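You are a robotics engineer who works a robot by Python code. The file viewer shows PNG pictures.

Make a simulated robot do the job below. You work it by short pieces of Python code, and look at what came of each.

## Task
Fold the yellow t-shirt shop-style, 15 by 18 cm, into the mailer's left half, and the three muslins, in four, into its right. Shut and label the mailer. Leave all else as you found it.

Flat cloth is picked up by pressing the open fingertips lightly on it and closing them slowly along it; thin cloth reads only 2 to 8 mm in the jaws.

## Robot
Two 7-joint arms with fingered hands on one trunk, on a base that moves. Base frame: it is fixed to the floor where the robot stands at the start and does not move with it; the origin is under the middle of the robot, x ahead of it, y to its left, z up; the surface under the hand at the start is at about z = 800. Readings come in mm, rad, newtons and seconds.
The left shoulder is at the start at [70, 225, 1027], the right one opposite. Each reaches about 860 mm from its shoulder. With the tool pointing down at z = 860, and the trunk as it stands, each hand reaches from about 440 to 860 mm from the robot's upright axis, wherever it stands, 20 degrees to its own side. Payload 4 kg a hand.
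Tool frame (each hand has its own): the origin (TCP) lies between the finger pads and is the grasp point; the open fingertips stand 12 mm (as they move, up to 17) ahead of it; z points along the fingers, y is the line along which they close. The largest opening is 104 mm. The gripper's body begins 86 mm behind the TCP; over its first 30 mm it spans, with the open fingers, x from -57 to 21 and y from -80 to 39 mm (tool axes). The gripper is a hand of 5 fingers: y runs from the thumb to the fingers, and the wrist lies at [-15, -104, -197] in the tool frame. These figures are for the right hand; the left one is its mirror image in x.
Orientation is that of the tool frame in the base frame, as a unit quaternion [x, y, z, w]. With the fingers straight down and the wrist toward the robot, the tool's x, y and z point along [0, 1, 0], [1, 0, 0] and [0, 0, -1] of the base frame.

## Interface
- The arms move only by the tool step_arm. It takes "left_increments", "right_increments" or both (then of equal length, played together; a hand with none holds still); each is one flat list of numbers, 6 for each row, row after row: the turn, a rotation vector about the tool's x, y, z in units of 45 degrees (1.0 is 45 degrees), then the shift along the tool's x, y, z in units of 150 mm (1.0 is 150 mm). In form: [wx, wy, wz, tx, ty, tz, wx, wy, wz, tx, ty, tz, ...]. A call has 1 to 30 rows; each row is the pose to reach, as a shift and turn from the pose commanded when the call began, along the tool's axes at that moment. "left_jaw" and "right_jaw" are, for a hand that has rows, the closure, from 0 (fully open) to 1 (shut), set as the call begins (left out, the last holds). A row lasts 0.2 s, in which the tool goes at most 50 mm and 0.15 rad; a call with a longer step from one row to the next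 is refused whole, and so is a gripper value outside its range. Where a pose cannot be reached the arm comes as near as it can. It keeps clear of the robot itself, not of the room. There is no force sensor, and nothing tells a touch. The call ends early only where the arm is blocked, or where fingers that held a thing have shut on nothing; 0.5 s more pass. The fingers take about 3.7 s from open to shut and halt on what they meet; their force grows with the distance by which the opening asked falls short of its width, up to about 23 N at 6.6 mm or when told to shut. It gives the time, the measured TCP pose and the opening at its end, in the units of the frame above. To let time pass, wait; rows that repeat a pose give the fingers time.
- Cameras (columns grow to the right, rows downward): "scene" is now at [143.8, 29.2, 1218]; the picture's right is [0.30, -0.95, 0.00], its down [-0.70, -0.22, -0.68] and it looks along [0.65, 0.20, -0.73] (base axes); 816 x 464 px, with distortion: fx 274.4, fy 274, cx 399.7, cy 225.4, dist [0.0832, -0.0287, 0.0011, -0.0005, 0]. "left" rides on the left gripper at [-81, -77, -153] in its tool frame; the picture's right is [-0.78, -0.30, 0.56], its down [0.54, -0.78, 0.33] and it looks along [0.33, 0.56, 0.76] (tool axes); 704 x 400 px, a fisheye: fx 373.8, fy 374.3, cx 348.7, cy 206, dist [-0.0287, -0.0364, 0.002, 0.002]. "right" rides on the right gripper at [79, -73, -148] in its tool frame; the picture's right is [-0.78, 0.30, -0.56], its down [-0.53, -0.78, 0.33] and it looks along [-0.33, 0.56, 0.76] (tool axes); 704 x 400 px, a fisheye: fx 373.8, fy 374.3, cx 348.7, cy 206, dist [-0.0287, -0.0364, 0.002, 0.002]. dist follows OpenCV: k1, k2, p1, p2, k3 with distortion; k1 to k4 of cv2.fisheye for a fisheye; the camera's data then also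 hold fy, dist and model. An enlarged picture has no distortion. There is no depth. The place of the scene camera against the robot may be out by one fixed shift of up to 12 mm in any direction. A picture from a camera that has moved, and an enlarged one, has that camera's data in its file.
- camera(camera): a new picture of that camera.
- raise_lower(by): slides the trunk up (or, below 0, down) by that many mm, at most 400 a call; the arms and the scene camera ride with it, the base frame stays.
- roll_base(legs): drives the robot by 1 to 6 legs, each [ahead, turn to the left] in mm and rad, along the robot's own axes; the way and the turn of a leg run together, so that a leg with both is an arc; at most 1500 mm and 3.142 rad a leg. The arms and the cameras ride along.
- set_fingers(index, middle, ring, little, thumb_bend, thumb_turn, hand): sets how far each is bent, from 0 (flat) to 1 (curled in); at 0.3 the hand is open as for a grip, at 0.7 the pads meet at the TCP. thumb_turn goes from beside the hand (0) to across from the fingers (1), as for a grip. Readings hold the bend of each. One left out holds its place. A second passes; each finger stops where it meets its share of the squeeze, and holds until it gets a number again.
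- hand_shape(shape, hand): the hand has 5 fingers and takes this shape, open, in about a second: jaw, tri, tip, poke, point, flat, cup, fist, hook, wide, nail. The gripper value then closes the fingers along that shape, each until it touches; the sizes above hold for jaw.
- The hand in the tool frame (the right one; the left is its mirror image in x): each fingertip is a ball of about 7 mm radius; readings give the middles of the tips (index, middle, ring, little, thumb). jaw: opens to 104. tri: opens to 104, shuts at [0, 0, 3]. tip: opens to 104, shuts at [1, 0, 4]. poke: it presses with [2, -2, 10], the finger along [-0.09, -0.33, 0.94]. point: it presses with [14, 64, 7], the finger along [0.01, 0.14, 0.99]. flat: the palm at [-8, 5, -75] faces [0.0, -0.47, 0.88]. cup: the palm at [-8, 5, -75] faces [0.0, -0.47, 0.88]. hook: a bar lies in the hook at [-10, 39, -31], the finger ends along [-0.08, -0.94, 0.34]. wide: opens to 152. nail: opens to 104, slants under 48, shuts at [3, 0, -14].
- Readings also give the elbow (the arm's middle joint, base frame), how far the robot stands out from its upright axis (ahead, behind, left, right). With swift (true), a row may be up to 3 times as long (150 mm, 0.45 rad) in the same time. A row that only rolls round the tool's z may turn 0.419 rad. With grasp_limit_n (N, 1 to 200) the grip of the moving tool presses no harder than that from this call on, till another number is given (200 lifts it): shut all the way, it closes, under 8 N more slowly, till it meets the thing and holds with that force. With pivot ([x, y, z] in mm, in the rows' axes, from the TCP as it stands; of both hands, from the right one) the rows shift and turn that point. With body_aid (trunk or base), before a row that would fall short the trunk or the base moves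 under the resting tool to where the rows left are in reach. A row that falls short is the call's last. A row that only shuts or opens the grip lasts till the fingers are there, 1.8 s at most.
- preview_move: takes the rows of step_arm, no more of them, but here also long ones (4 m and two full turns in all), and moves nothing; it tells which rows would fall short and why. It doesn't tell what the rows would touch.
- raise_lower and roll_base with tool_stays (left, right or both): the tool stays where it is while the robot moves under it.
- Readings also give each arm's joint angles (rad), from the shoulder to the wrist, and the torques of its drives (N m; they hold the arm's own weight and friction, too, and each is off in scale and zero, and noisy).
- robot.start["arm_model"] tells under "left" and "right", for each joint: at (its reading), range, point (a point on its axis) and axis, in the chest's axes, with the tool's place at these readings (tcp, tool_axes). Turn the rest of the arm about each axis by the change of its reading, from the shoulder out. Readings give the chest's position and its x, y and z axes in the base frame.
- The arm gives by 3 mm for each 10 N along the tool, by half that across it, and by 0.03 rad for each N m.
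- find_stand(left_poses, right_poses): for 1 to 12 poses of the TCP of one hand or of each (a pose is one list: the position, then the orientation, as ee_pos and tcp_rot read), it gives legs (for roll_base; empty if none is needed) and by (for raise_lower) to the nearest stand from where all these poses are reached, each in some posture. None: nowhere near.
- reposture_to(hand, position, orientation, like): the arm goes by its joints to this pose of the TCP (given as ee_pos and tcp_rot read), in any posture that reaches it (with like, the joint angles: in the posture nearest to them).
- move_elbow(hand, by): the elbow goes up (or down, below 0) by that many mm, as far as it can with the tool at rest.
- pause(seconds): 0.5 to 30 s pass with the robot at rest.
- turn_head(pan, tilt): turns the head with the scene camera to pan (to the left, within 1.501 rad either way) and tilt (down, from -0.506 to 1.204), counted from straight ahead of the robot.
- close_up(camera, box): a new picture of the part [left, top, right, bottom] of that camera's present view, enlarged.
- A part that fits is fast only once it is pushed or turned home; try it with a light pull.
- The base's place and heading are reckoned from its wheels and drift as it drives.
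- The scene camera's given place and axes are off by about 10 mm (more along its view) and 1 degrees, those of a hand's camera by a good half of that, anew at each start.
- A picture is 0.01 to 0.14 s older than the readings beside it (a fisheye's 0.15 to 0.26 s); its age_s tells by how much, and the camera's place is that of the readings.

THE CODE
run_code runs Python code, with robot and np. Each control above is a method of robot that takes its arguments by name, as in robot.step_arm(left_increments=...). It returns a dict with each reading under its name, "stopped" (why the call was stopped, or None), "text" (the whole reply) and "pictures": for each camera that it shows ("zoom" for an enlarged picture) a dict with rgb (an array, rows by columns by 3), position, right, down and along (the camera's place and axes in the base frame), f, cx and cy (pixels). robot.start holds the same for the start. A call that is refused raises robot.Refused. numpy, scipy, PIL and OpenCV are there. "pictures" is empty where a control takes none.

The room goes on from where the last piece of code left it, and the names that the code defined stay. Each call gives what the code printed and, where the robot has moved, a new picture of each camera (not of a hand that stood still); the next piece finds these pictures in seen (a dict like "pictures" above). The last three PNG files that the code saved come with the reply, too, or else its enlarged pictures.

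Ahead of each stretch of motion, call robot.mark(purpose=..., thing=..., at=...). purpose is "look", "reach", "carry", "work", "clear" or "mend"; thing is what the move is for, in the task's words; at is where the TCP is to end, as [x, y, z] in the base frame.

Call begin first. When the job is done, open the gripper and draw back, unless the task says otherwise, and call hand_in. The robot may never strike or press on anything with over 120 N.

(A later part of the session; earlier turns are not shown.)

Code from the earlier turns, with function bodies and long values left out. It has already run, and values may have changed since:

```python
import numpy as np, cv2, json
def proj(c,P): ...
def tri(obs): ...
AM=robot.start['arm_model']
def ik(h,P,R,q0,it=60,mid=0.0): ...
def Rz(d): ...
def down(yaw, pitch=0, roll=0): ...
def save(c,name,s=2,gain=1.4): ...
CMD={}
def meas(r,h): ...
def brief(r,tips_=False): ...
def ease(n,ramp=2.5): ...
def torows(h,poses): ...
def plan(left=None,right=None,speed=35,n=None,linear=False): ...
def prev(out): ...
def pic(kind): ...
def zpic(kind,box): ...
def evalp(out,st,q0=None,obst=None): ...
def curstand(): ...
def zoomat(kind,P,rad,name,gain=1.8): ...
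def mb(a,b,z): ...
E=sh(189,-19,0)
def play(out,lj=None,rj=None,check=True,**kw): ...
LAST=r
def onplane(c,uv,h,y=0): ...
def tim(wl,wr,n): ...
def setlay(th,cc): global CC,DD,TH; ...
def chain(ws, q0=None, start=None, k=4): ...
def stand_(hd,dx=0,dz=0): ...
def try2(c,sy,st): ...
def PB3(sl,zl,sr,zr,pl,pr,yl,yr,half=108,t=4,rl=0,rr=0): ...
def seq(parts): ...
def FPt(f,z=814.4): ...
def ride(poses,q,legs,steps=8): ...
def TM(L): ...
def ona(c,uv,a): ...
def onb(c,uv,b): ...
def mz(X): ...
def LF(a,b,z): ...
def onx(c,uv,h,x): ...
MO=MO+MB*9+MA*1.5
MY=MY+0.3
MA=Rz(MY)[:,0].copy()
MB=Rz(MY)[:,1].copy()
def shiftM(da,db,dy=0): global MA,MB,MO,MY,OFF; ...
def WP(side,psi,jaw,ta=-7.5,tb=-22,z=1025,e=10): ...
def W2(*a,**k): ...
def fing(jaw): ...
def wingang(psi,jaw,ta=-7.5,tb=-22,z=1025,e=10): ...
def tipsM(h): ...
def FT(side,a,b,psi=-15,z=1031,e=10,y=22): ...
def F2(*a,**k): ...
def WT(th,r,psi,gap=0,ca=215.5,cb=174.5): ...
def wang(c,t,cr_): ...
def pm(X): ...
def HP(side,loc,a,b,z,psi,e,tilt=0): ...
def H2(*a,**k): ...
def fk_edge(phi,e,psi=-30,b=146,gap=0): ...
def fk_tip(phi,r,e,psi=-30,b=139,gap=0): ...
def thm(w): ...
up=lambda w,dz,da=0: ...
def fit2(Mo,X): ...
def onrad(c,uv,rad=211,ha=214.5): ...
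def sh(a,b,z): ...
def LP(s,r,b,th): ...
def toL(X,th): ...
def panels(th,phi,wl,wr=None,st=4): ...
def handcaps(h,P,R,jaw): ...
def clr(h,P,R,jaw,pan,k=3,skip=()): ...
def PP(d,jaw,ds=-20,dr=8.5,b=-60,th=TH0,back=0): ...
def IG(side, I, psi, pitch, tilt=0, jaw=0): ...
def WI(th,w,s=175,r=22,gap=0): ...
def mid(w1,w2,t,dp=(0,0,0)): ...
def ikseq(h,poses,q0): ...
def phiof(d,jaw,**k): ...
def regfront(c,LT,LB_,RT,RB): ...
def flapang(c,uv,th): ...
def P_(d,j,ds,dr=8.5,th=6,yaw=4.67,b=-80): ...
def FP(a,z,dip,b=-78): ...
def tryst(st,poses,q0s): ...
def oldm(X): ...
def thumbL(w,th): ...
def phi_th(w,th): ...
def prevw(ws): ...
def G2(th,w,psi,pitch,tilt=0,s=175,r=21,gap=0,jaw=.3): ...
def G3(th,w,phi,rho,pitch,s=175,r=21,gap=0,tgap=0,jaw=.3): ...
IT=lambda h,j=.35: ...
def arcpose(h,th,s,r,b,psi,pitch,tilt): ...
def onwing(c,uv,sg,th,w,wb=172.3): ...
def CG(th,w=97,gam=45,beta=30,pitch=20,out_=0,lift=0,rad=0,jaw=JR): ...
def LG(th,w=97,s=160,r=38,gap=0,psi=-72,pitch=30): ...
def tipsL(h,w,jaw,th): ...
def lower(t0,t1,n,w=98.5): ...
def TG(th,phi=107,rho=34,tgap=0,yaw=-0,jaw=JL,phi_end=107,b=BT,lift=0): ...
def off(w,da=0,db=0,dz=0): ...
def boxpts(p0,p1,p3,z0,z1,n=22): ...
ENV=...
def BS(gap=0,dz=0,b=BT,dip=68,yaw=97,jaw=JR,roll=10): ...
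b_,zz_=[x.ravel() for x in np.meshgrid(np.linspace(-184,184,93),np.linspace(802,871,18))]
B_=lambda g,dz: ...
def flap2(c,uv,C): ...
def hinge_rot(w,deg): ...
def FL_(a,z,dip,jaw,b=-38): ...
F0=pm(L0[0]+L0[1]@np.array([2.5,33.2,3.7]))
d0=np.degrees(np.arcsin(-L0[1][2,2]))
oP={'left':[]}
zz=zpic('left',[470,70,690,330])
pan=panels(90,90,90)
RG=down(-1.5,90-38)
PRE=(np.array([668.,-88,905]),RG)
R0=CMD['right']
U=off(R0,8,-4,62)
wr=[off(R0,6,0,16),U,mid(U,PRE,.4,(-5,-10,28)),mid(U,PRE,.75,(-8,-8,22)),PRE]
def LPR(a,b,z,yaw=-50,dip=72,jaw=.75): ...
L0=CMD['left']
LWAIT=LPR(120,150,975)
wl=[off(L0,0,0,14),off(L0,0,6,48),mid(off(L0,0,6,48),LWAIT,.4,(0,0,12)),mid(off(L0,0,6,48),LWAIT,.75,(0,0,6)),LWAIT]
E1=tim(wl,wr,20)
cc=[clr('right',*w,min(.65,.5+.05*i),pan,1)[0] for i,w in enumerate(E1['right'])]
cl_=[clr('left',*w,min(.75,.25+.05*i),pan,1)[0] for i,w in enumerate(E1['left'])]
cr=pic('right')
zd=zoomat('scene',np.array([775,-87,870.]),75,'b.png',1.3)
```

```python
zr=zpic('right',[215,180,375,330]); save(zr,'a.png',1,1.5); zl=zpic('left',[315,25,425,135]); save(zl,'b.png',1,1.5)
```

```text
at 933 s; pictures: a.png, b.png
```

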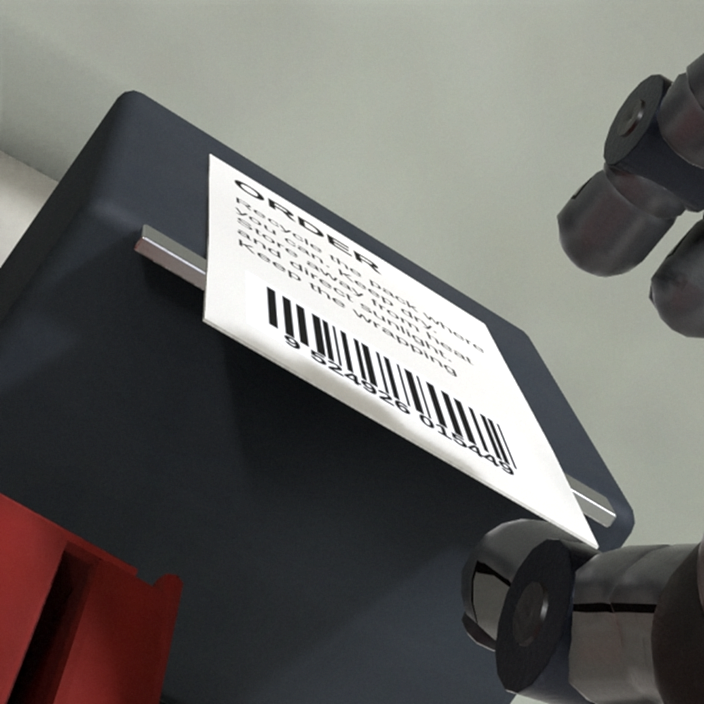

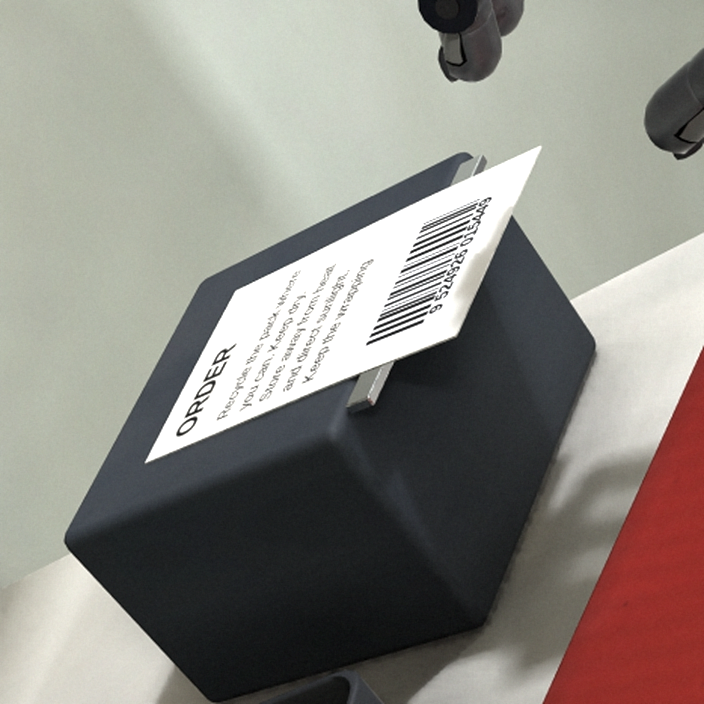

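```python
LBL=TM([('FL',[(zr,(204,319)),(zl,(457,336)),(zd,(245,357))]),('FLh',[(zr,(204,319)),(zl,(457,336))]),('FLs',[(zr,(204,319)),(zd,(245,357))]),('FR',[(zr,(598,548)),(zl,(541,146))]),('BL',[(zr,(210,154)),(zl,(146,462)),(zd,(276,62))]),('BR',[(zr,(484,322)),(zl,(235,290)),(zd,(553,114))]),('barL',[(zr,(141,236)),(zl,(368,401)),(zd,(206,282))]),('barR',[(zr,(615,515)),(zl,(486,157))])])
for k,v in LBL.items(): print(k,v.round(1))
P,R=meas(LAST,'right'); Ti=P+R@np.array(LAST['right_fingertips'][0]); Tt=P+R@np.array(LAST['right_fingertips'][4]); print(Ti,proj(zr,Ti),proj(zl,Ti),proj(zd,Ti),Tt,proj(zr,Tt),proj(zl,Tt))
```

```text
FL mb [ 300.  -182.3] z 873.7 xy [716. -47.] [1.8 1.2 0.7]
FLh mb [ 301.  -182.8] z 873.6 xy [717. -47.] [1.4 1.4]
FLs mb [ 296.8 -182.2] z 876.1 xy [713. -46.] [0.7 0.7]
FR mb [ 307.5 -259.9] z 873.3 xy [ 716. -125.] [1.3 1.3]
BL mb [ 413.6 -173.5] z 875.1 xy [830. -50.] [1.7 1.2 0.6]
BR mb [ 419.3 -249.2] z 875.3 xy [ 828. -126.] [1.6 1.3 0.8]
barL mb [ 323.8 -168.3] z 873.4 xy [742. -35.] [1.9 1.4 0.7]
barR mb [ 330.8 -268.4] z 873.3 xy [ 738. -135.] [1.9 1.9]
FL [716.5 -46.5 873.7]
FLh [717.5 -47.2 873.6]
FLs [713.4 -46.1 876.1]
FR [ 715.7 -124.5  873.3]
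BL [830.4 -49.9 875.1]
BR [ 828.  -125.9  875.3]
barL [741.7 -35.2 873.4]
barR [ 737.9 -135.5  873.3]
[687.108 -81.269 922.412] [604.797 231.43 ] [482.642  33.716] [453.866 338.956] [654.665 -86.323 883.113] [525.031 588.156] [687.772  99.146]
at 933 s; pictures: none, as the robot has not moved
```

```python
cl_=lambda u,v:(zl,(u+9,v-22)); cs_=lambda u,v:(zd,(u+11,v+2)); cr_=lambda u,v:(zr,(u+2,v+3))
LBL=TM([('FL',[cr_(204,319),cl_(457,336),cs_(245,357)]),('FR',[cr_(598,548),cl_(541,146)]),('BL',[cr_(210,154),cl_(146,462),cs_(276,62)]),('BR',[cr_(484,322),cl_(235,290),cs_(553,114)]),('barL',[cr_(141,236),cl_(368,401),cs_(206,282)]),('barR',[cr_(615,515),cl_(486,157)])])
for k,v in LBL.items(): print(k,v.round(1))
```

```text
FL mb [ 296.1 -183.9] z 876.4 xy [712. -48.] [0.6 0.4 0.6]
FR mb [ 300.5 -258.2] z 876.6 xy [ 709. -122.] [0.5 0.5]
BL mb [ 408.6 -175.5] z 877.8 xy [825. -51.] [1.  0.6 0.8]
BR mb [ 414.3 -250.6] z 878.0 xy [ 823. -127.] [1.4 0.8 0.8]
barL mb [ 319.7 -170.1] z 876.0 xy [737. -37.] [0.5 0.4 0.6]
barR mb [ 323.5 -266.7] z 876.7 xy [ 731. -133.] [0. 0.]
FL [712.5 -47.7 876.4]
FR [ 708.9 -122.1  876.6]
BL [825.2 -51.4 877.8]
BR [ 822.8 -126.7  878. ]
barL [737.5 -36.5 876. ]
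barR [ 730.8 -133.   876.7]
at 933 s; pictures: none, as the robot has not moved
```

```python
RG=down(-2.2,90-38); GP=np.array([722.5,-85.5,882.5])
o=plan(right=[(GP+[-18,0,2],RG),(GP,RG)],n=7); print([clr('right',*w,.65,pan,1)[0] for w in o['right']])
robot.mark(purpose='reach',thing='label',at=list(GP))
play(o,show=False)
play({'right':[CMD['right']]*7},rj=1,grasp_limit_n=10,tips_=True)
zr=zpic('right',[230,170,420,340]); save(zr,'a.png',1,1.5); zl=zpic('left',[315,15,435,135]); save(zl,'b.png',1,1.5)
```

```text
[(38.3, 'cam-lid'), (33.0, 'cam-lid'), (25.7, 'cam-lid'), (20.9, 'cam-lid'), (13.2, 'thtip-label'), (7.0, 'thtip-label'), (5.1, 'thtip-label')]
t=937.9 stopped=None base=[11.3, 88.6, 0.161] chest z=1286.8
 left: [560.2 318.2 972.8] err [ 0.5 -0.4  0.5] rot err 0.4 w=25.5 q=[ 1.83  0.63 -2.54  1.53  0.57  0.41  1.02] elbow=[277.0, 550.0, 1341.0]
    tips [[-5.7, 20.4, 3.7], [10.5, 19.5, 3.8], [26.3, 20.0, 1.4], [42.0, 22.9, -12.0], [0.3, -21.2, 2.7]] bend [0.61, 0.6, 0.6, 0.6, 0.61, 1.0]
 right: [723.2 -83.8 884.8] err [0.7 1.7 2.3] rot err 0.6 w=0.0 q=[ 0.19  0.    0.11  1.3  -2.26 -0.12  2.25] elbow=[196.0, -110.0, 966.0]
    tips [[6.7, 6.5, 5.2], [-10.8, 5.6, 2.7], [-27.2, 5.2, 0.3], [-42.0, 2.3, -12.2], [0.3, -5.9, 3.4]] bend [0.69, 0.7, 0.71, 0.72, 0.7, 1.0]
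  >> right joints allow a turn about the tool's z of: [0.175, -2.094]
at 938 s; pictures: scene, right, a.png, b.png
```

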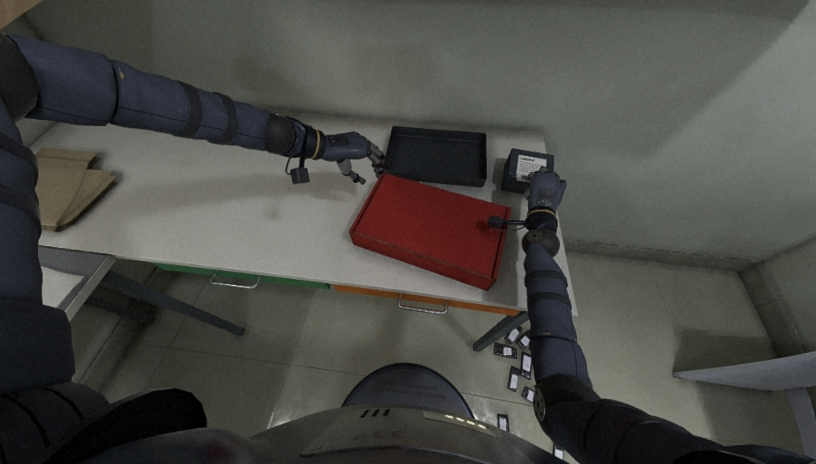

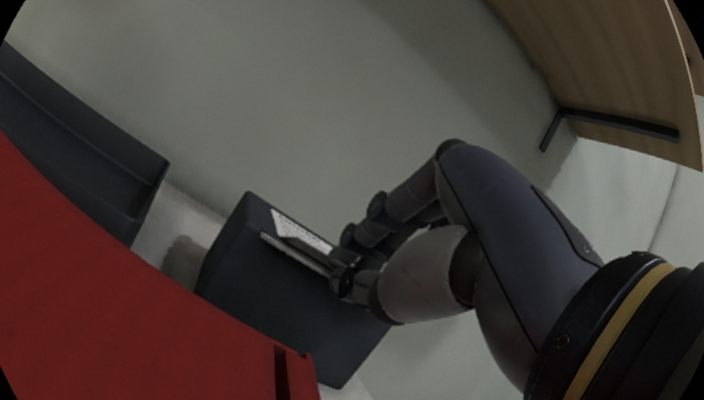

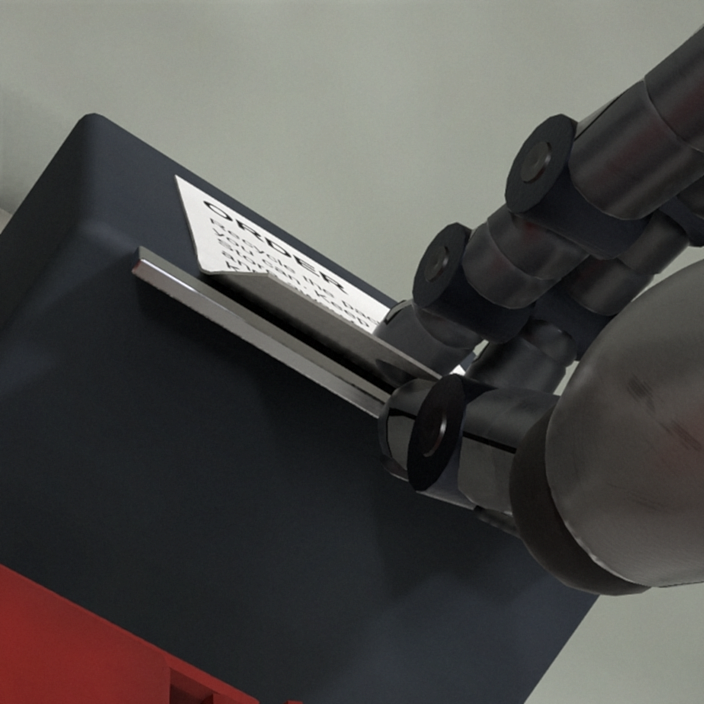

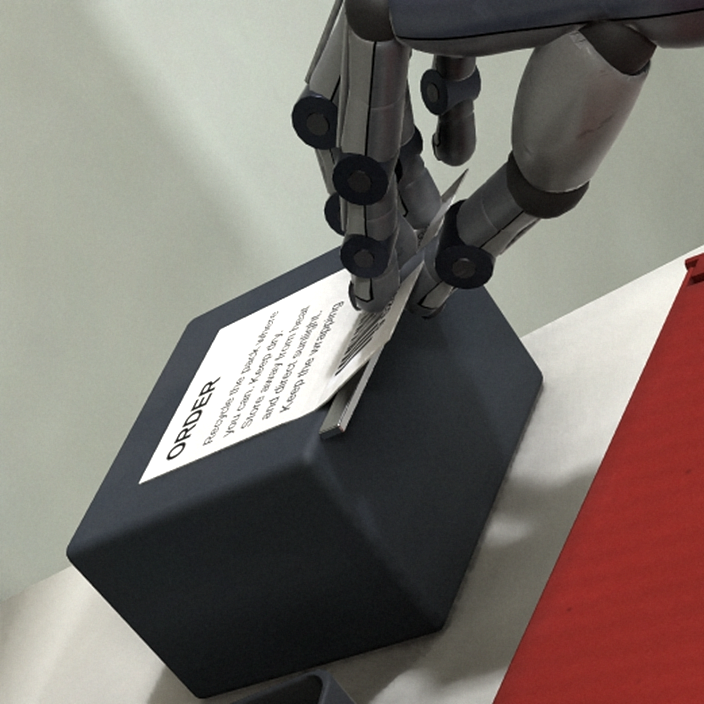

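```python
R0=CMD['right']; d=np.array([np.cos(np.radians(-2.2)),np.sin(np.radians(-2.2)),0])
def peel(l,al=42): a=np.radians(al); return (R0[0]+d*l*(1-np.cos(a))+[0,0,l*np.sin(a)],R0[1])
robot.mark(purpose='work',thing='label',at=list(peel(105)[0]))
play(plan(right=[peel(45)],n=7),tips_=True)
zr=zpic('right',[200,170,420,370]); save(zr,'a.png',1,1.7); zl=zpic('left',[305,5,435,135]); save(zl,'b.png',1,1.5)
```

```text
t=939.8 stopped=None base=[11.3, 88.6, 0.161] chest z=1286.8
 left: [560.5 318.1 972.7] err [ 0.8 -0.5  0.4] rot err 0.4 w=25.5 q=[ 1.83  0.63 -2.54  1.53  0.57  0.41  1.02] elbow=[277.0, 550.0, 1341.0]
    tips [[-5.7, 20.4, 3.7], [10.5, 19.5, 3.8], [26.3, 20.0, 1.4], [42.0, 22.9, -12.0], [0.3, -21.2, 2.7]] bend [0.61, 0.6, 0.6, 0.6, 0.61, 1.0]
 right: [734.4 -84.1 912.9] err [0.4 1.8 0.3] rot err 0.4 w=0.0 q=[ 0.23 -0.09  0.24  1.36 -2.29  0.02  2.14] elbow=[204.0, -79.0, 971.0]
    tips [[6.9, 4.8, 4.7], [-11.1, 6.4, 2.6], [-27.0, 2.1, -1.1], [-42.0, 2.3, -12.2], [-0.2, -5.3, 2.6]] bend [0.7, 0.7, 0.71, 0.72, 0.7, 1.0]
  >> right joints allow a turn about the tool's z of: [0.0, -1.047]
at 940 s; pictures: scene, right, a.png, b.png
```

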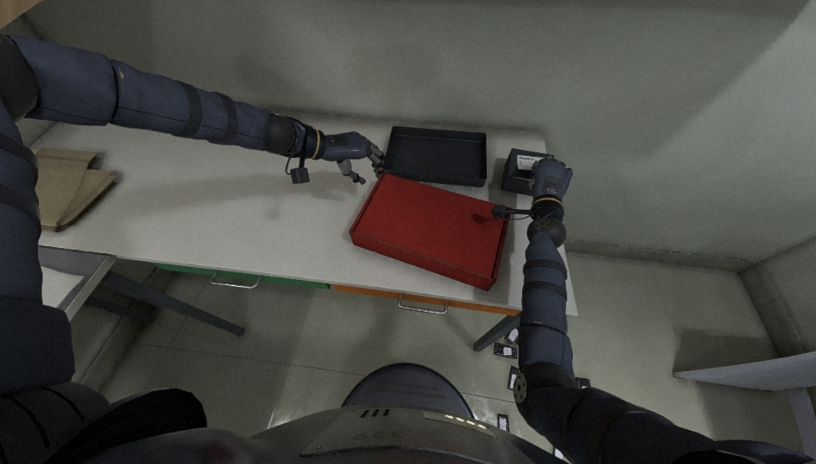

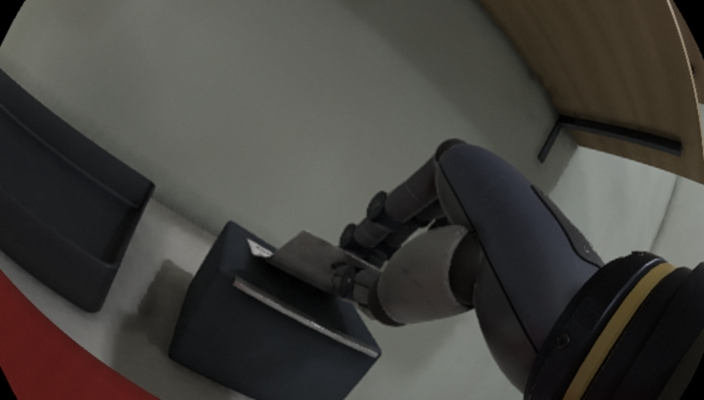

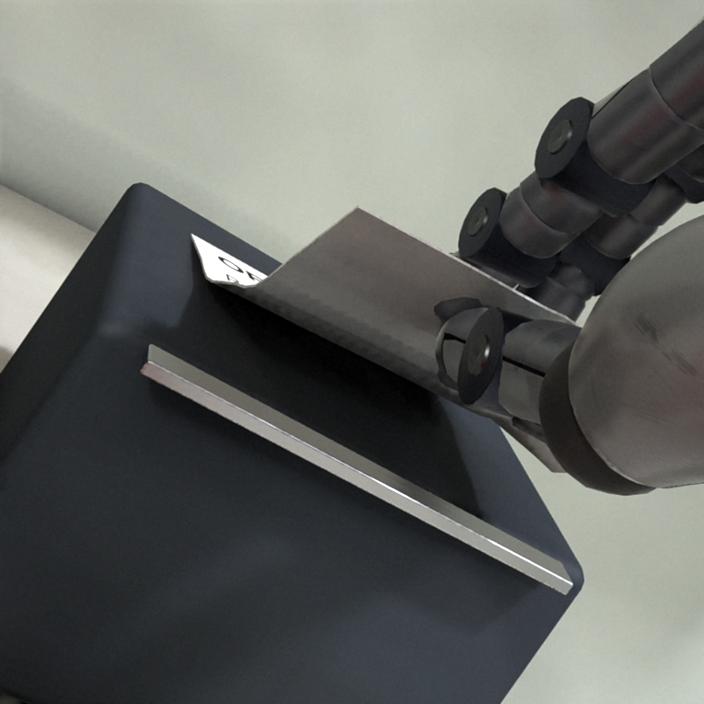

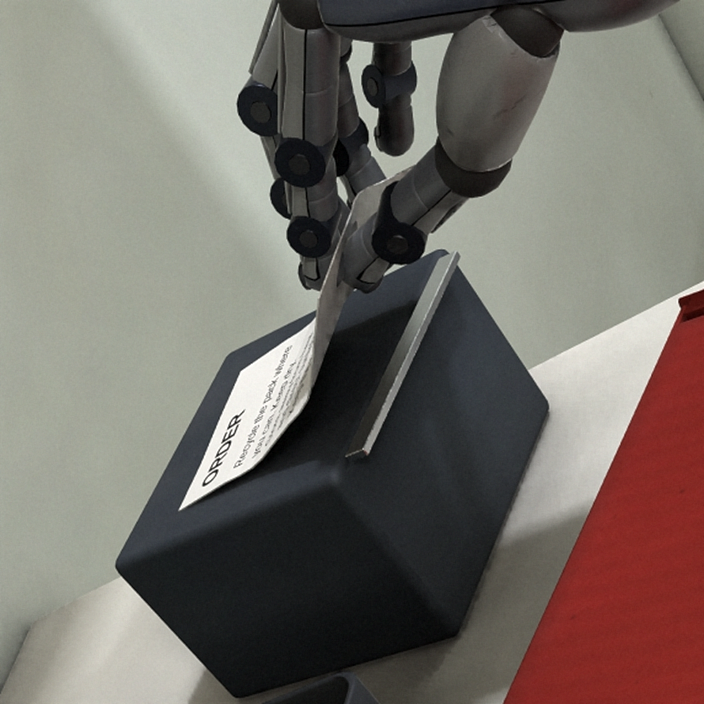

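```python
E=peel(100); play(plan(right=[peel(75),E,(E[0]+[0,0,22],E[1]),(E[0]+[-6,3,45],E[1])],n=13),tips_=True)
cl=pic('left'); cr=pic('right'); P,R=meas(LAST,'right'); zr=zoomat('right',P+[35,0,-35],60,'a.png',1.7); zl=zoomat('left',P+[35,0,-45],70,'b.png',1.5); zs=zoomat('scene',P+[35,0,-45],80,'c.png',1.5)
```

```text
Traceback (most recent call last):
  File "code450", line 1, in <module>
    E=peel(100); play(plan(right=[peel(75),E,(E[0]+[0,0,22],E[1]),(E[0]+[-6,3,45],E[1])],n=13),tips_=True)
                 ~~~~^^^^^^^^^^^^^^^^^^^^^^^^^^^^^^^^^^^^^^^^^^^^^^^^^^^^^^^^^^^^^^^^^^^^^^^^^^^^^^^^^^^^^
  File "code81", line 5, in play
    if 'every row is in reach' not in t: raise RuntimeError('not moved: '+t)
                                         ^^^^^^^^^^^^^^^^^^^^^^^^^^^^^^^^^^^
RuntimeError: not moved: right hand would fall short: row 10, 11, 12, 13 (row 10: the arm would meet the robot's body; short by 4.0 mm and 0.0 rad; another posture of the arm reaches the last pose; with body_aid the robot looks for a place from which the rows are in reach)
at 940 s; pictures: scene
```

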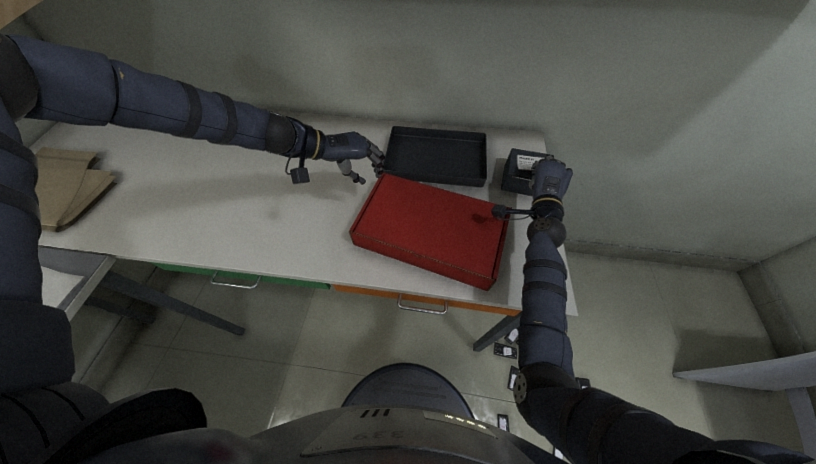

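```python
E=peel(100)
def T_(ws,n=13): 
    t=prev(plan(right=ws,n=n)).split('\n')[0]; return t[:170]
print(T_([peel(75),E]))
for dip,yaw in ((30,-2.2),(50,-2.2),(38,-12),(38,8),(50,-12),(30,-12)):
    Rn=down(yaw,90-dip); print(dip,yaw,T_([peel(75),mid(E,(E[0],Rn),.4),(E[0]+[0,0,22],Rn),(E[0]+[-6,3,45],Rn)]))
Rn=down(MY,52); print(T_([peel(75),E,(E[0]+[0,10,20],E[1]),(E[0]+[-30,70,40],Rn),(mb(62,-20,985),Rn)],20))
st=curstand(); Rc=Rz(st[2]); o_=np.array([st[0],st[1],st[3]])
for q0 in ([.4,.3,-.5,1.4,-1.4,-.4,1.5],[.6,.5,-.9,1.4,-1.2,-.7,1.6]):
    q,ep,er,pts=ik('right',Rc.T@(CMD['right'][0]-o_),Rc.T@CMD['right'][1],q0); print(q.round(2),(pts@Rc.T+o_)[[1,3,5]].round())
```

```text
every row is in reach
30 -2.2 every row is in reach
50 -2.2 right hand would fall short: row 6, 7, 8, 9, 10, 11, 12, 13 (row 6: the arm would meet the robot's body; short by 6.0 mm and 0.035 rad; another posture of the arm reaches
38 -12 right hand would fall short: row 5, 6, 7, 8, 9, 10, 11, 12, 13 (row 5: the arm would meet the robot's body; short by 11.0 mm and 0.035 rad; another posture of the arm rea
38 8 every row is in reach
50 -12 right hand would fall short: row 4, 5, 6, 7, 8, 9, 10, 11, 12, 13 (row 4: the arm would meet the robot's body; short by 7.0 mm and 0.035 rad; another posture of the arm r
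30 -12 right hand would fall short: row 6, 7, 8, 9, 10, 11, 12, 13 (row 6: the arm would meet the robot's body; short by 9.0 mm and 0.052 rad; another posture of the arm reaches
right hand would fall short: row 4, 5, 6, 7, 8, 9, 10, 11, 12, 13, 14, 15, 16, 17, 18, 19, 20 (row 4: the arm would meet the robot's body; short by 8.0 mm and 0.0 rad; an
[ 0.26  0.35 -0.35  1.37 -1.25 -0.45  1.68] [[ 115. -120. 1287.]
 [ 228. -209.  989.]
 [ 514.  -93.  952.]]
[ 0.42  0.58 -0.79  1.37 -1.08 -0.72  1.88] [[ 115. -120. 1287.]
 [ 270. -266. 1034.]
 [ 514.  -93.  952.]]
at 940 s; pictures: scene
```

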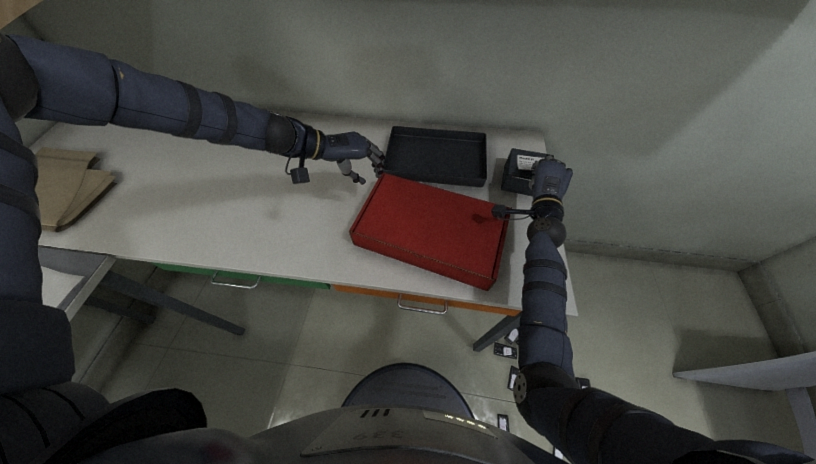

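```python
cs=pic('scene'); save(cs,'s.png',1.6,1.3)
cr=pic('right'); save(cr,'r.png',1.6,1.5)
z=zoomat('scene',[770,-85,890],100,'z.png',1.6)
print(LAST['text'])
```

```text
time_s: 939.8
left_ee_pos: [560.5, 318.1, 972.7]
left_tcp_rot: [0.945, 0.287, 0.043, 0.148]
left_width: 25.5
left_shape: jaw
left_bend: [0.61, 0.6, 0.6, 0.6, 0.61, 1.0]
left_fingertips: [[-5.7, 20.4, 3.7], [10.5, 19.5, 3.8], [26.3, 20.0, 1.4], [42.0, 22.9, -12.0], [0.3, -21.2, 2.7]]
left_joint angles: [1.831, 0.63, -2.538, 1.532, 0.572, 0.407, 1.019]
left_joint torques: [15.38, -1.48, 6.77, -1.28, 0.28, 0.53, 0.05]
left_elbow: [277.0, 550.0, 1341.0]
right_ee_pos: [734.4, -84.1, 912.9]
right_tcp_rot: [0.645, 0.624, 0.306, 0.317]
right_width: 0.0
right_shape: jaw
right_bend: [0.7, 0.7, 0.71, 0.72, 0.7, 1.0]
right_fingertips: [[6.9, 4.8, 4.7], [-11.1, 6.4, 2.6], [-27.0, 2.1, -1.1], [-42.0, 2.3, -12.2], [-0.2, -5.3, 2.6]]
right_joint angles: [0.232, -0.094, 0.239, 1.363, -2.29, 0.017, 2.145]
right_joint torques: [13.3, -0.22, -1.22, 8.03, 0.11, -0.46, 0.04]
right_elbow: [204.0, -79.0, 971.0]
right joints allow a turn about the tool's z of: [0.0, -1.047]
trunk travel left (down, up): [-781.0, 159.0]
robot x, y, heading: [11.3, 88.6, 0.161]
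stands out: [710.0, 270.0, 490.0, 340.0]
chest position: [9.9, 90.7, 1286.8]
chest axes: [[0.9868, 0.1619, -0.0001], [-0.1619, 0.9868, -0.0001], [0.0001, 0.0001, 1.0]]
head pan, tilt: [0.099, 1.0]
at 940 s; pictures: s.png, r.png, z.png
```

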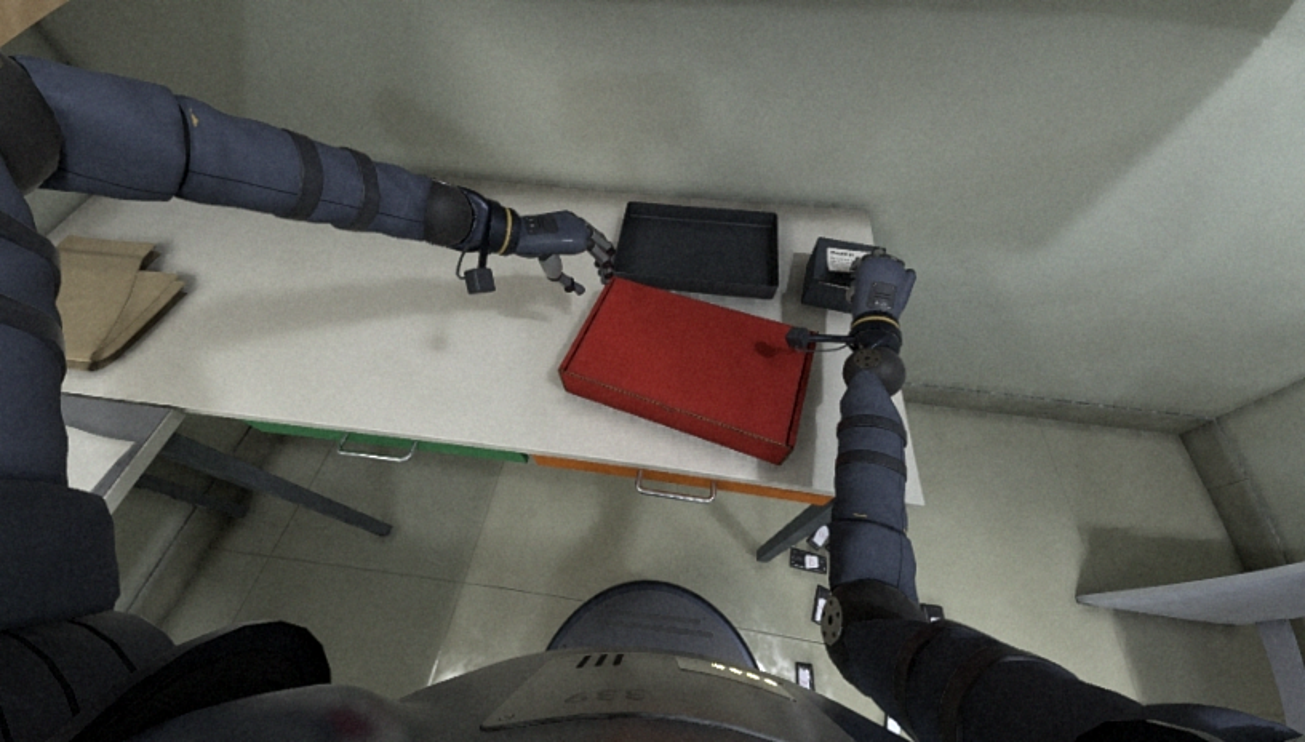

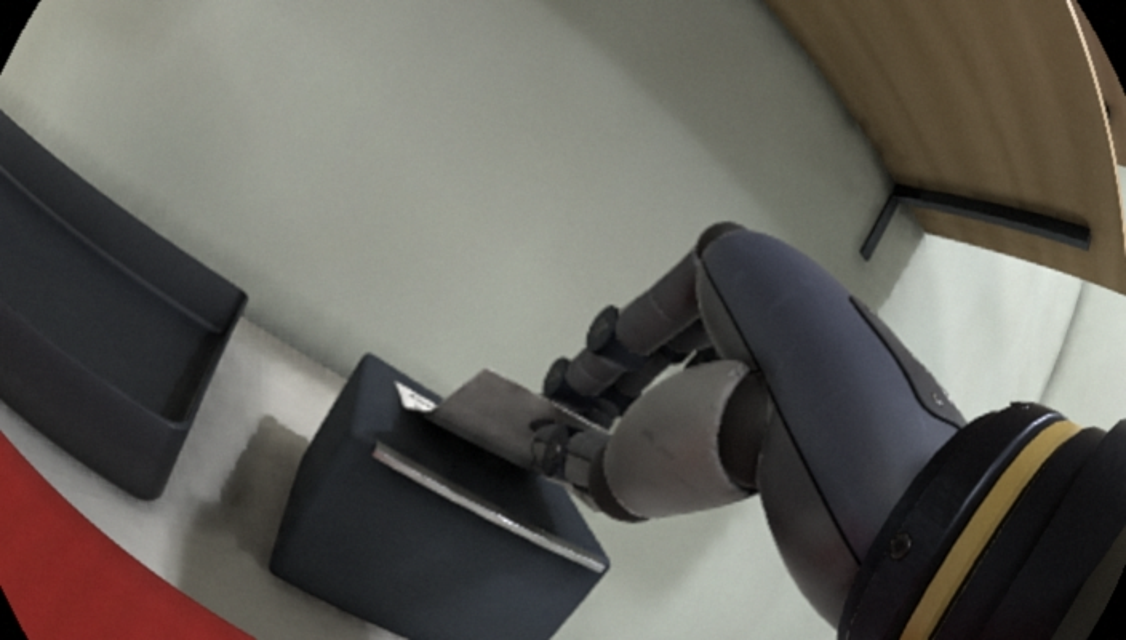

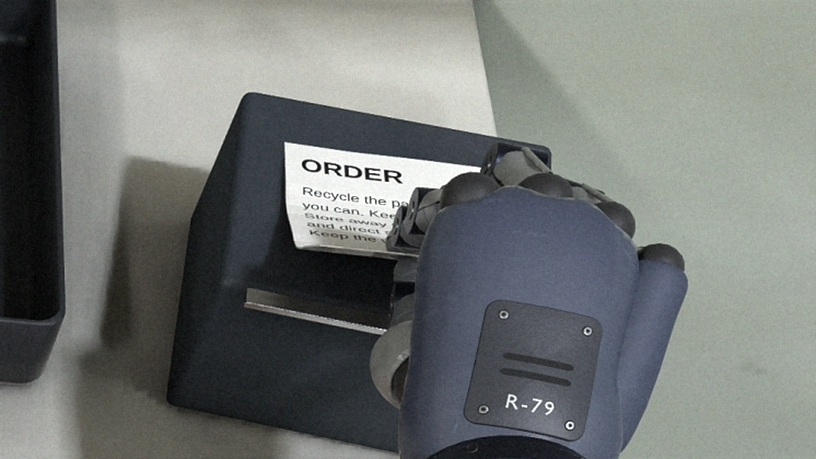

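```python
E=peel(100)
w1=(E[0]+[-3,0,22],down(0,55)); w2=(E[0]+[-10,2,45],down(3,58))
ws=[peel(75),E,w1,w2]
out=plan(right=ws,n=16)
print(prev(out)[:300]); print([np.round(p[0]) for p in out['right']])
```

```text
every row is in reach
right fingertips at the last pose, as now bent (base frame): [[745.0, -76.0, 996.0], [745.0, -93.0, 999.0], [740.0, -110.0, 997.0], [732.0, -125.0, 1003.0], [738.0, -83.0, 989.0]]
[array([735., -86., 914.]), array([736., -86., 917.]), array([738., -86., 923.]), array([740., -86., 929.]), array([743., -86., 935.]), array([746., -86., 941.]), array([748., -86., 947.]), array([748., -86., 953.]), array([747., -86., 959.]), array([746., -86., 965.]), array([745., -86., 972.]), array([744., -86., 978.]), array([742., -86., 984.]), array([740., -85., 990.]), array([739., -85., 993.]), array([738., -84., 994.])]
at 940 s; pictures: scene
```

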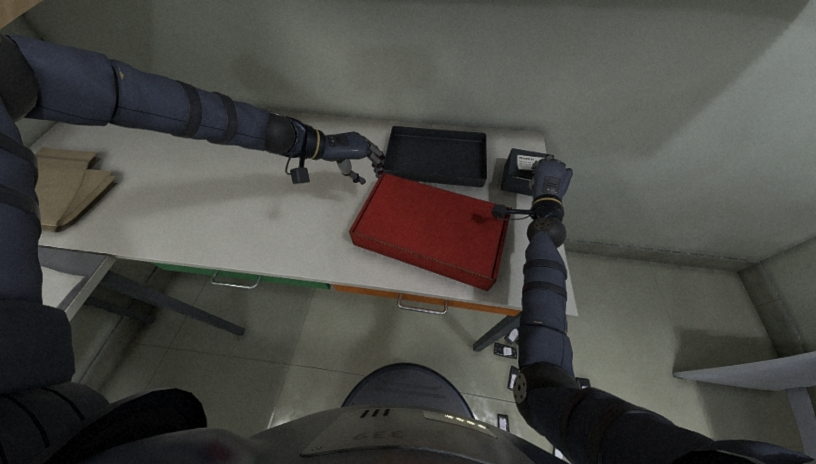

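```python
robot.mark(purpose='work',thing='label',at=[float(x) for x in w2[0]])
r=play(out)
print(brief(r) if callable(brief) else '')
cr=pic('right'); save(cr,'r.png',1.6,1.5)
z=zoomat('scene',[770,-85,930],120,'z.png',1.6)
z2=zoomat('left',[770,-85,930],130,'z2.png',1.6)
```

```text
t=943.3 stopped=None base=[11.2, 88.6, 0.161] chest z=1286.2
 left: [560.6 318.  972.6] err [ 0.9 -0.6  0.3] rot err 0.4 w=25.5 q=[ 1.83  0.63 -2.54  1.53  0.57  0.41  1.02] elbow=[277.0, 550.0, 1341.0]
 right: [738.8 -82.6 994.2] err [ 0.6  1.9 -0.2] rot err 0.2 w=0.0 q=[ 0.23 -0.02  0.18  1.54 -2.55  0.13  2.51] elbow=[209.0, -103.0, 970.0]
  >> right joints allow a turn about the tool's z of: [0.0, -1.047]
t=943.3 stopped=None base=[11.2, 88.6, 0.161] chest z=1286.2
 left: [560.6 318.  972.6] err [ 0.9 -0.6  0.3] rot err 0.4 w=25.5 q=[ 1.83  0.63 -2.54  1.53  0.57  0.41  1.02] elbow=[277.0, 550.0, 1341.0]
 right: [738.8 -82.6 994.2] err [ 0.6  1.9 -0.2] rot err 0.2 w=0.0 q=[ 0.23 -0.02  0.18  1.54 -2.55  0.13  2.51] elbow=[209.0, -103.0, 970.0]
  >> right joints allow a turn about the tool's z of: [0.0, -1.047]
None
at 943 s; pictures: scene, right, r.png, z.png, z2.png
```

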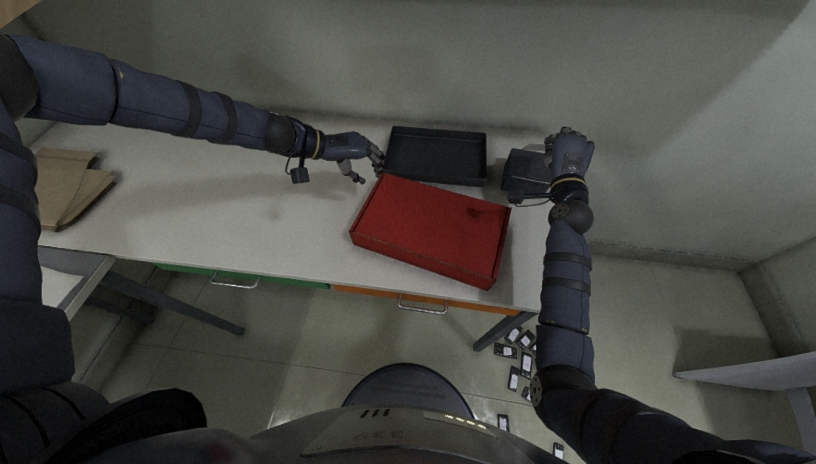

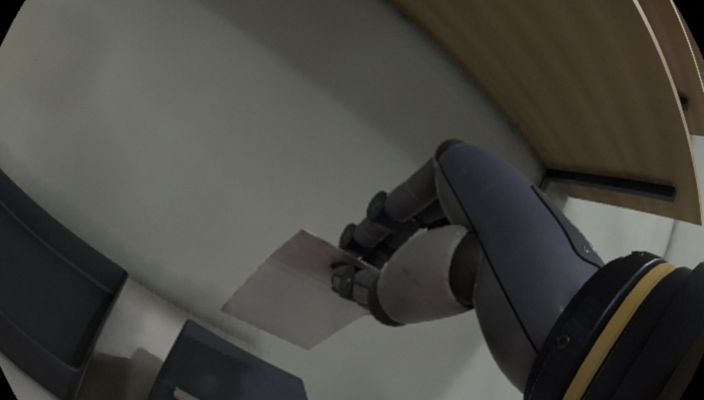

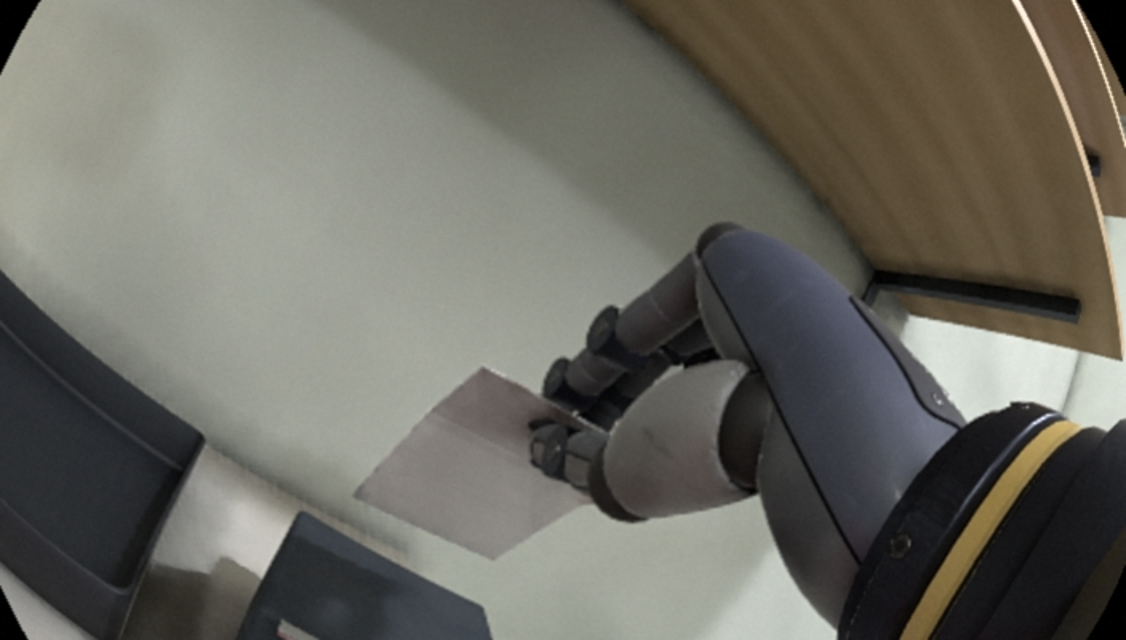

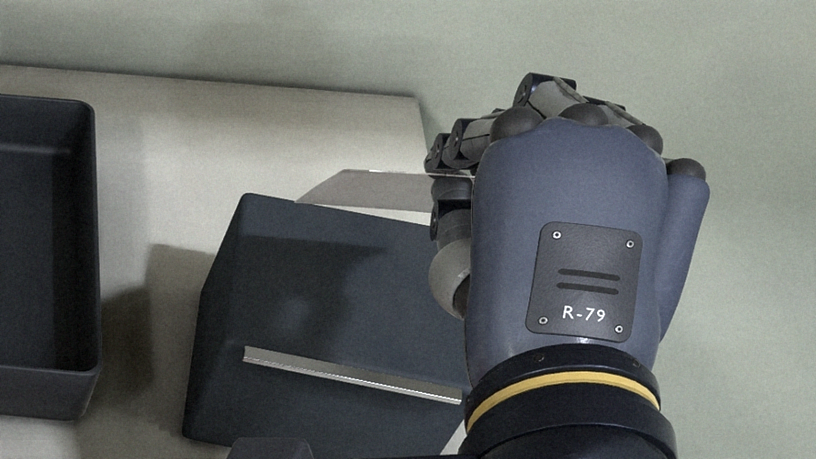

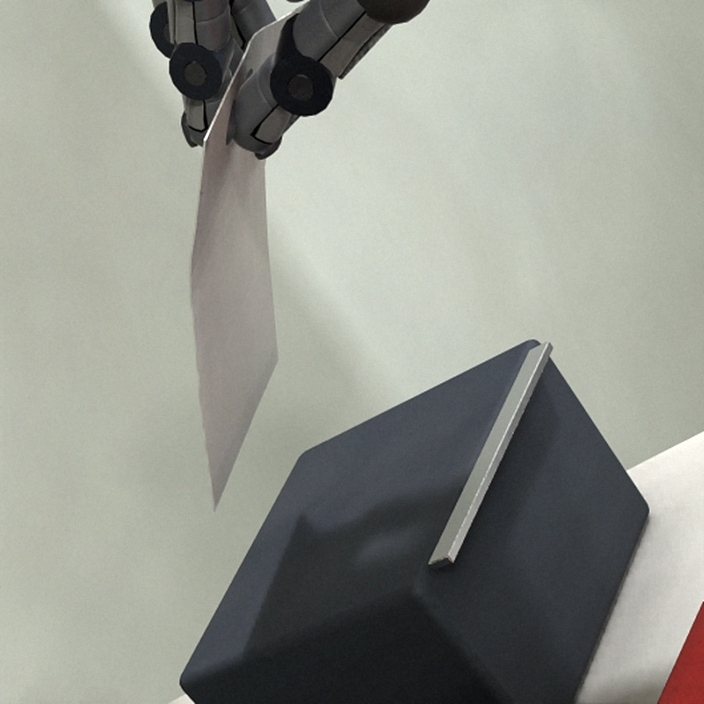

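```python
PTS={}
for nm,obs in [('nl',[(cr,(302,230)),(z2,(204,140)),(z,(343,170))]),('j1',[(cr,(271,255)),(z2,(191,272))]),('fl',[(cr,(222.5,309.4)),(z2,(216,510)),(z,(296,202))]),('fr',[(cr,(308.8,348.8)),(z2,(278,360))])]:
    res=tri(obs); print(nm,res)
    PTS[nm]=np.array(res[0] if isinstance(res,tuple) else res)
P,R=meas(LAST,'right')
for k,v in PTS.items(): print(k,np.round(v),np.round(R.T@(v-P),1))
```

```text
nl (array([ 726.612,  -40.658, 1000.25 ]), [5.627009724442786, 0.49305598194226863, 5.604377387008167])
j1 (array([759.11 , -45.495, 976.349]), [1.12105800291979, 1.1210580029196522])
fl (array([805.753, -43.499, 915.537]), [2.1038876995283813, 1.1653048144810179, 1.0108965239194025])
fr (array([ 812.976, -118.306,  918.216]), [1.3374424662319537, 1.3374424662320143])
nl [ 727.  -41. 1000.] [ 42.6  -0.1 -11.6]
j1 [759. -45. 976.] [35.9 -3.3 28.4]
fl [806. -43. 916.] [ 35.3 -30.1 100.2]
fr [ 813. -118.  918.] [-39.8 -26.2 101.4]
at 943 s; pictures: none, as the robot has not moved
```

```python
print(np.round(AM['right']['range'],2))
q0=LAST['right_joint angles']
for b in [0,-40,-80]:
  for dip in [30,38,50]:
    P=mb(62,b,902); R=down(MY,90-dip)
    for seed in [[0.42,0.58,-0.79,1.37,-1.08,-0.72,1.88],q0]:
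        q,e,er,pts=ik('right',P,R,seed,it=150,mid=0.05)
        print(b,dip,np.round(q,2),round(e,1),round(er,3),'elbow',np.round(pts[3]))
```

```text
[[-1.15  2.97]
 [-0.4   2.57]
 [-2.57  2.57]
 [ 0.03  2.51]
 [-2.86  2.86]
 [-2.01  2.01]
 [-3.    3.  ]]
0 30 [ 2.7  -0.3  -0.6   0.35  0.06 -1.28  0.58] 346.1 0.248 elbow [ 187. -116.  289.]
0 30 [ 2.83 -0.38 -1.04  0.05 -2.73  1.2   2.94] 380.2 0.856 elbow [151. -86. 289.]
0 38 [ 2.71 -0.3  -0.6   0.35  0.1  -1.39  0.56] 367.5 0.282 elbow [ 185. -116.  290.]
0 38 [ 2.84 -0.38 -0.96  0.05 -2.75  1.3   2.95] 399.0 0.817 elbow [148. -87. 290.]
0 50 [ 2.72 -0.3  -0.59  0.35  0.16 -1.55  0.53] 402.0 0.337 elbow [ 183. -118.  292.]
0 50 [ 2.85 -0.38 -0.86  0.05 -2.78  1.45  2.95] 427.5 0.771 elbow [144. -88. 292.]
-40 30 [ 2.71 -0.28 -0.62  0.36  0.1  -1.27  0.53] 326.1 0.248 elbow [ 186. -122.  292.]
-40 30 [ 2.84 -0.38 -1.03  0.05 -2.72  1.18  2.94] 352.2 0.845 elbow [150. -87. 290.]
-40 38 [ 2.72 -0.27 -0.62  0.37  0.14 -1.37  0.51] 346.4 0.289 elbow [ 185. -126.  294.]
-40 38 [ 2.85 -0.37 -0.95  0.05 -2.75  1.29  2.94] 374.9 0.8 elbow [146. -90. 292.]
-40 50 [ 2.72 -0.25 -0.63  0.38  0.22 -1.5   0.49] 373.0 0.364 elbow [ 184. -133.  296.]
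-40 50 [ 2.86 -0.35 -0.85  0.05 -2.77  1.45  2.95] 410.0 0.741 elbow [142. -97. 296.]
-80 30 [ 2.71 -0.23 -0.66  0.4   0.18 -1.2   0.49] 294.8 0.292 elbow [ 189. -139.  296.]
-80 30 [ 2.85 -0.34 -1.01  0.05 -2.71  1.18  2.94] 336.5 0.804 elbow [148. -98. 295.]
-80 38 [ 2.72 -0.21 -0.65  0.41  0.24 -1.25  0.48] 303.6 0.368 elbow [ 187. -143.  298.]
-80 38 [ 2.86 -0.33 -0.94  0.05 -2.73  1.29  2.94] 360.1 0.76 elbow [ 144. -102.  298.]
-80 50 [ 2.73 -0.2  -0.63  0.42  0.34 -1.3   0.47] 313.8 0.501 elbow [ 184. -149.  301.]
-80 50 [ 2.87 -0.31 -0.85  0.05 -2.76  1.46  2.94] 396.1 0.704 elbow [ 140. -109.  302.]
at 943 s; pictures: none, as the robot has not moved
```

```python
def ikw(h,P,R,q0,mid=0.05,st=None):
    st=st or curstand(); Rc=Rz(st[2]); o=np.array([st[0],st[1],st[3]])
    q,ep,er,pts=ik(h,Rc.T@(P-o),Rc.T@R,q0,it=150,mid=mid); return q,ep,er,pts@Rc.T+o
print(curstand())
for b in [0,-40,-80]:
  for dip in [30,38,50]:
    P=mb(62,b,902); R=down(MY,90-dip)
    for seed in [[0.42,0.58,-0.79,1.37,-1.08,-0.72,1.88]]:
        q,e,er,pts=ikw('right',P,R,seed)
        print(b,dip,np.round(q,2),round(e,1),round(er,3),'sh',np.round(pts[1]),'elbow',np.round(pts[3]),'wr',np.round(pts[5]))
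for b in [0,-60]:
  for yaw in [84]:
    P=mb(107,b-45,902); R=down(yaw,90-38)
    q,e,er,pts=ikw('right',P,R,[0.42,0.58,-0.79,1.37,-1.08,-0.72,1.88])
    print('side',b,np.round(q,2),round(e,1),round(er,3),'elbow',np.round(pts[3]),'wr',np.round(pts[5]))
P,R=meas(LAST,'right')
for seed in [[0.42,0.58,-0.79,1.37,-1.08,-0.72,1.88],q0]:
    q,e,er,pts=ikw('right',P,R,seed); print('now',np.round(q,2),round(e,1),round(er,3),'elbow',np.round(pts[3]),'wr',np.round(pts[5]))
for b in [0,-40,-80]:
    w=(mb(62,b,902),down(MY,52))
    a=robot.preview_move(right_increments=torows('right',[w]))['text']; print(b,a[:420])
```

```text
(10.0, 90.5, np.float64(9.31160863852586), 1286.2)
0 30 [ 0.13  0.07 -1.07  1.47 -1.58 -1.34  1.7 ] 0.0 0.0 sh [ 115. -120. 1286.] elbow [ 166. -117.  960.] wr [276. 169. 910.]
0 38 [ 0.1   0.06 -1.02  1.58 -1.43 -1.29  1.56] 0.0 0.0 sh [ 115. -120. 1286.] elbow [ 159. -117.  959.] wr [279. 169. 941.]
0 50 [ 0.1   0.04 -0.95  1.7  -1.18 -1.28  1.34] 0.0 0.0 sh [ 115. -120. 1286.] elbow [ 157. -111.  958.] wr [292. 167. 986.]
-40 30 [ 0.06  0.17 -1.03  1.59 -1.58 -1.3   1.7 ] 0.0 0.0 sh [ 115. -120. 1286.] elbow [ 152. -153.  959.] wr [272. 129. 910.]
-40 38 [ 0.03  0.16 -0.97  1.69 -1.43 -1.25  1.56] 0.0 0.0 sh [ 115. -120. 1286.] elbow [ 143. -152.  958.] wr [275. 129. 941.]
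-40 50 [ 0.02  0.13 -0.9   1.81 -1.17 -1.24  1.32] 0.0 0.0 sh [ 115. -120. 1286.] elbow [ 140. -144.  957.] wr [288. 128. 986.]
-80 30 [ 0.    0.27 -0.98  1.68 -1.58 -1.27  1.72] 0.0 0.0 sh [ 115. -120. 1286.] elbow [ 139. -188.  963.] wr [268.  90. 910.]
-80 38 [-0.03  0.25 -0.93  1.79 -1.42 -1.21  1.57] 0.0 0.0 sh [ 115. -120. 1286.] elbow [ 129. -186.  963.] wr [271.  89. 941.]
-80 50 [-0.04  0.22 -0.85  1.91 -1.15 -1.2   1.32] 0.0 0.0 sh [ 115. -120. 1286.] elbow [ 125. -178.  961.] wr [284.  88. 986.]
side 0 [ 1.35  0.53 -2.48  1.28 -2.06 -1.09  2.98] 17.5 0.463 elbow [ 418. -229. 1208.] wr [ 531. -109.  945.]
side -60 [ 1.37  0.64 -2.52  1.29 -2.13 -1.17  2.98] 18.4 0.488 elbow [ 405. -264. 1216.] wr [ 525. -169.  946.]
now [ 0.31  0.53 -0.47  1.54 -1.09 -0.49  1.67] 0.0 0.0 elbow [ 246. -261. 1017.] wr [ 517. -110. 1010.]
now [ 0.28 -0.19  0.38  1.54 -2.1   0.28  1.86] 0.1 0.001 elbow [214. -50. 979.] wr [ 517. -110. 1010.]
0 right hand would fall short: row 1 (row 1: the arm would meet the robot's body; short by 297.0 mm and 0.157 rad; another posture of the arm reaches the last pose; with body_aid the robot looks for a place from which the rows are in reach)
right fingertips at the last pose, as now bent (base frame): [[506.0, 166.0, 902.0], [504.0, 149.0, 905.0], [498.0, 134.0, 905.0], [486.0, 120.0, 910.0], [497.0, 161.0, 896.0]]
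-40 right hand would fall short: row 1 (row 1: the arm would meet the robot's body; short by 272.0 mm and 0.157 rad; another posture of the arm reaches the last pose; with body_aid the robot looks for a place from which the rows are in reach)
right fingertips at the last pose, as now bent (base frame): [[502.0, 126.0, 902.0], [500.0, 110.0, 905.0], [494.0, 94.0, 905.0], [482.0, 80.0, 910.0], [493.0, 121.0, 896.0]]
-80 right hand would fall short: row 1 (row 1: the arm would meet the robot's body; short by 248.0 mm and 0.157 rad; another posture of the arm reaches the last pose; with body_aid the robot looks for a place from which the rows are in reach)
right fingertips at the last pose, as now bent (base frame): [[498.0, 87.0, 902.0], [496.0, 70.0, 905.0], [490.0, 54.0, 905.0], [478.0, 40.0, 910.0], [489.0, 82.0, 896.0]]
at 943 s; pictures: scene
```

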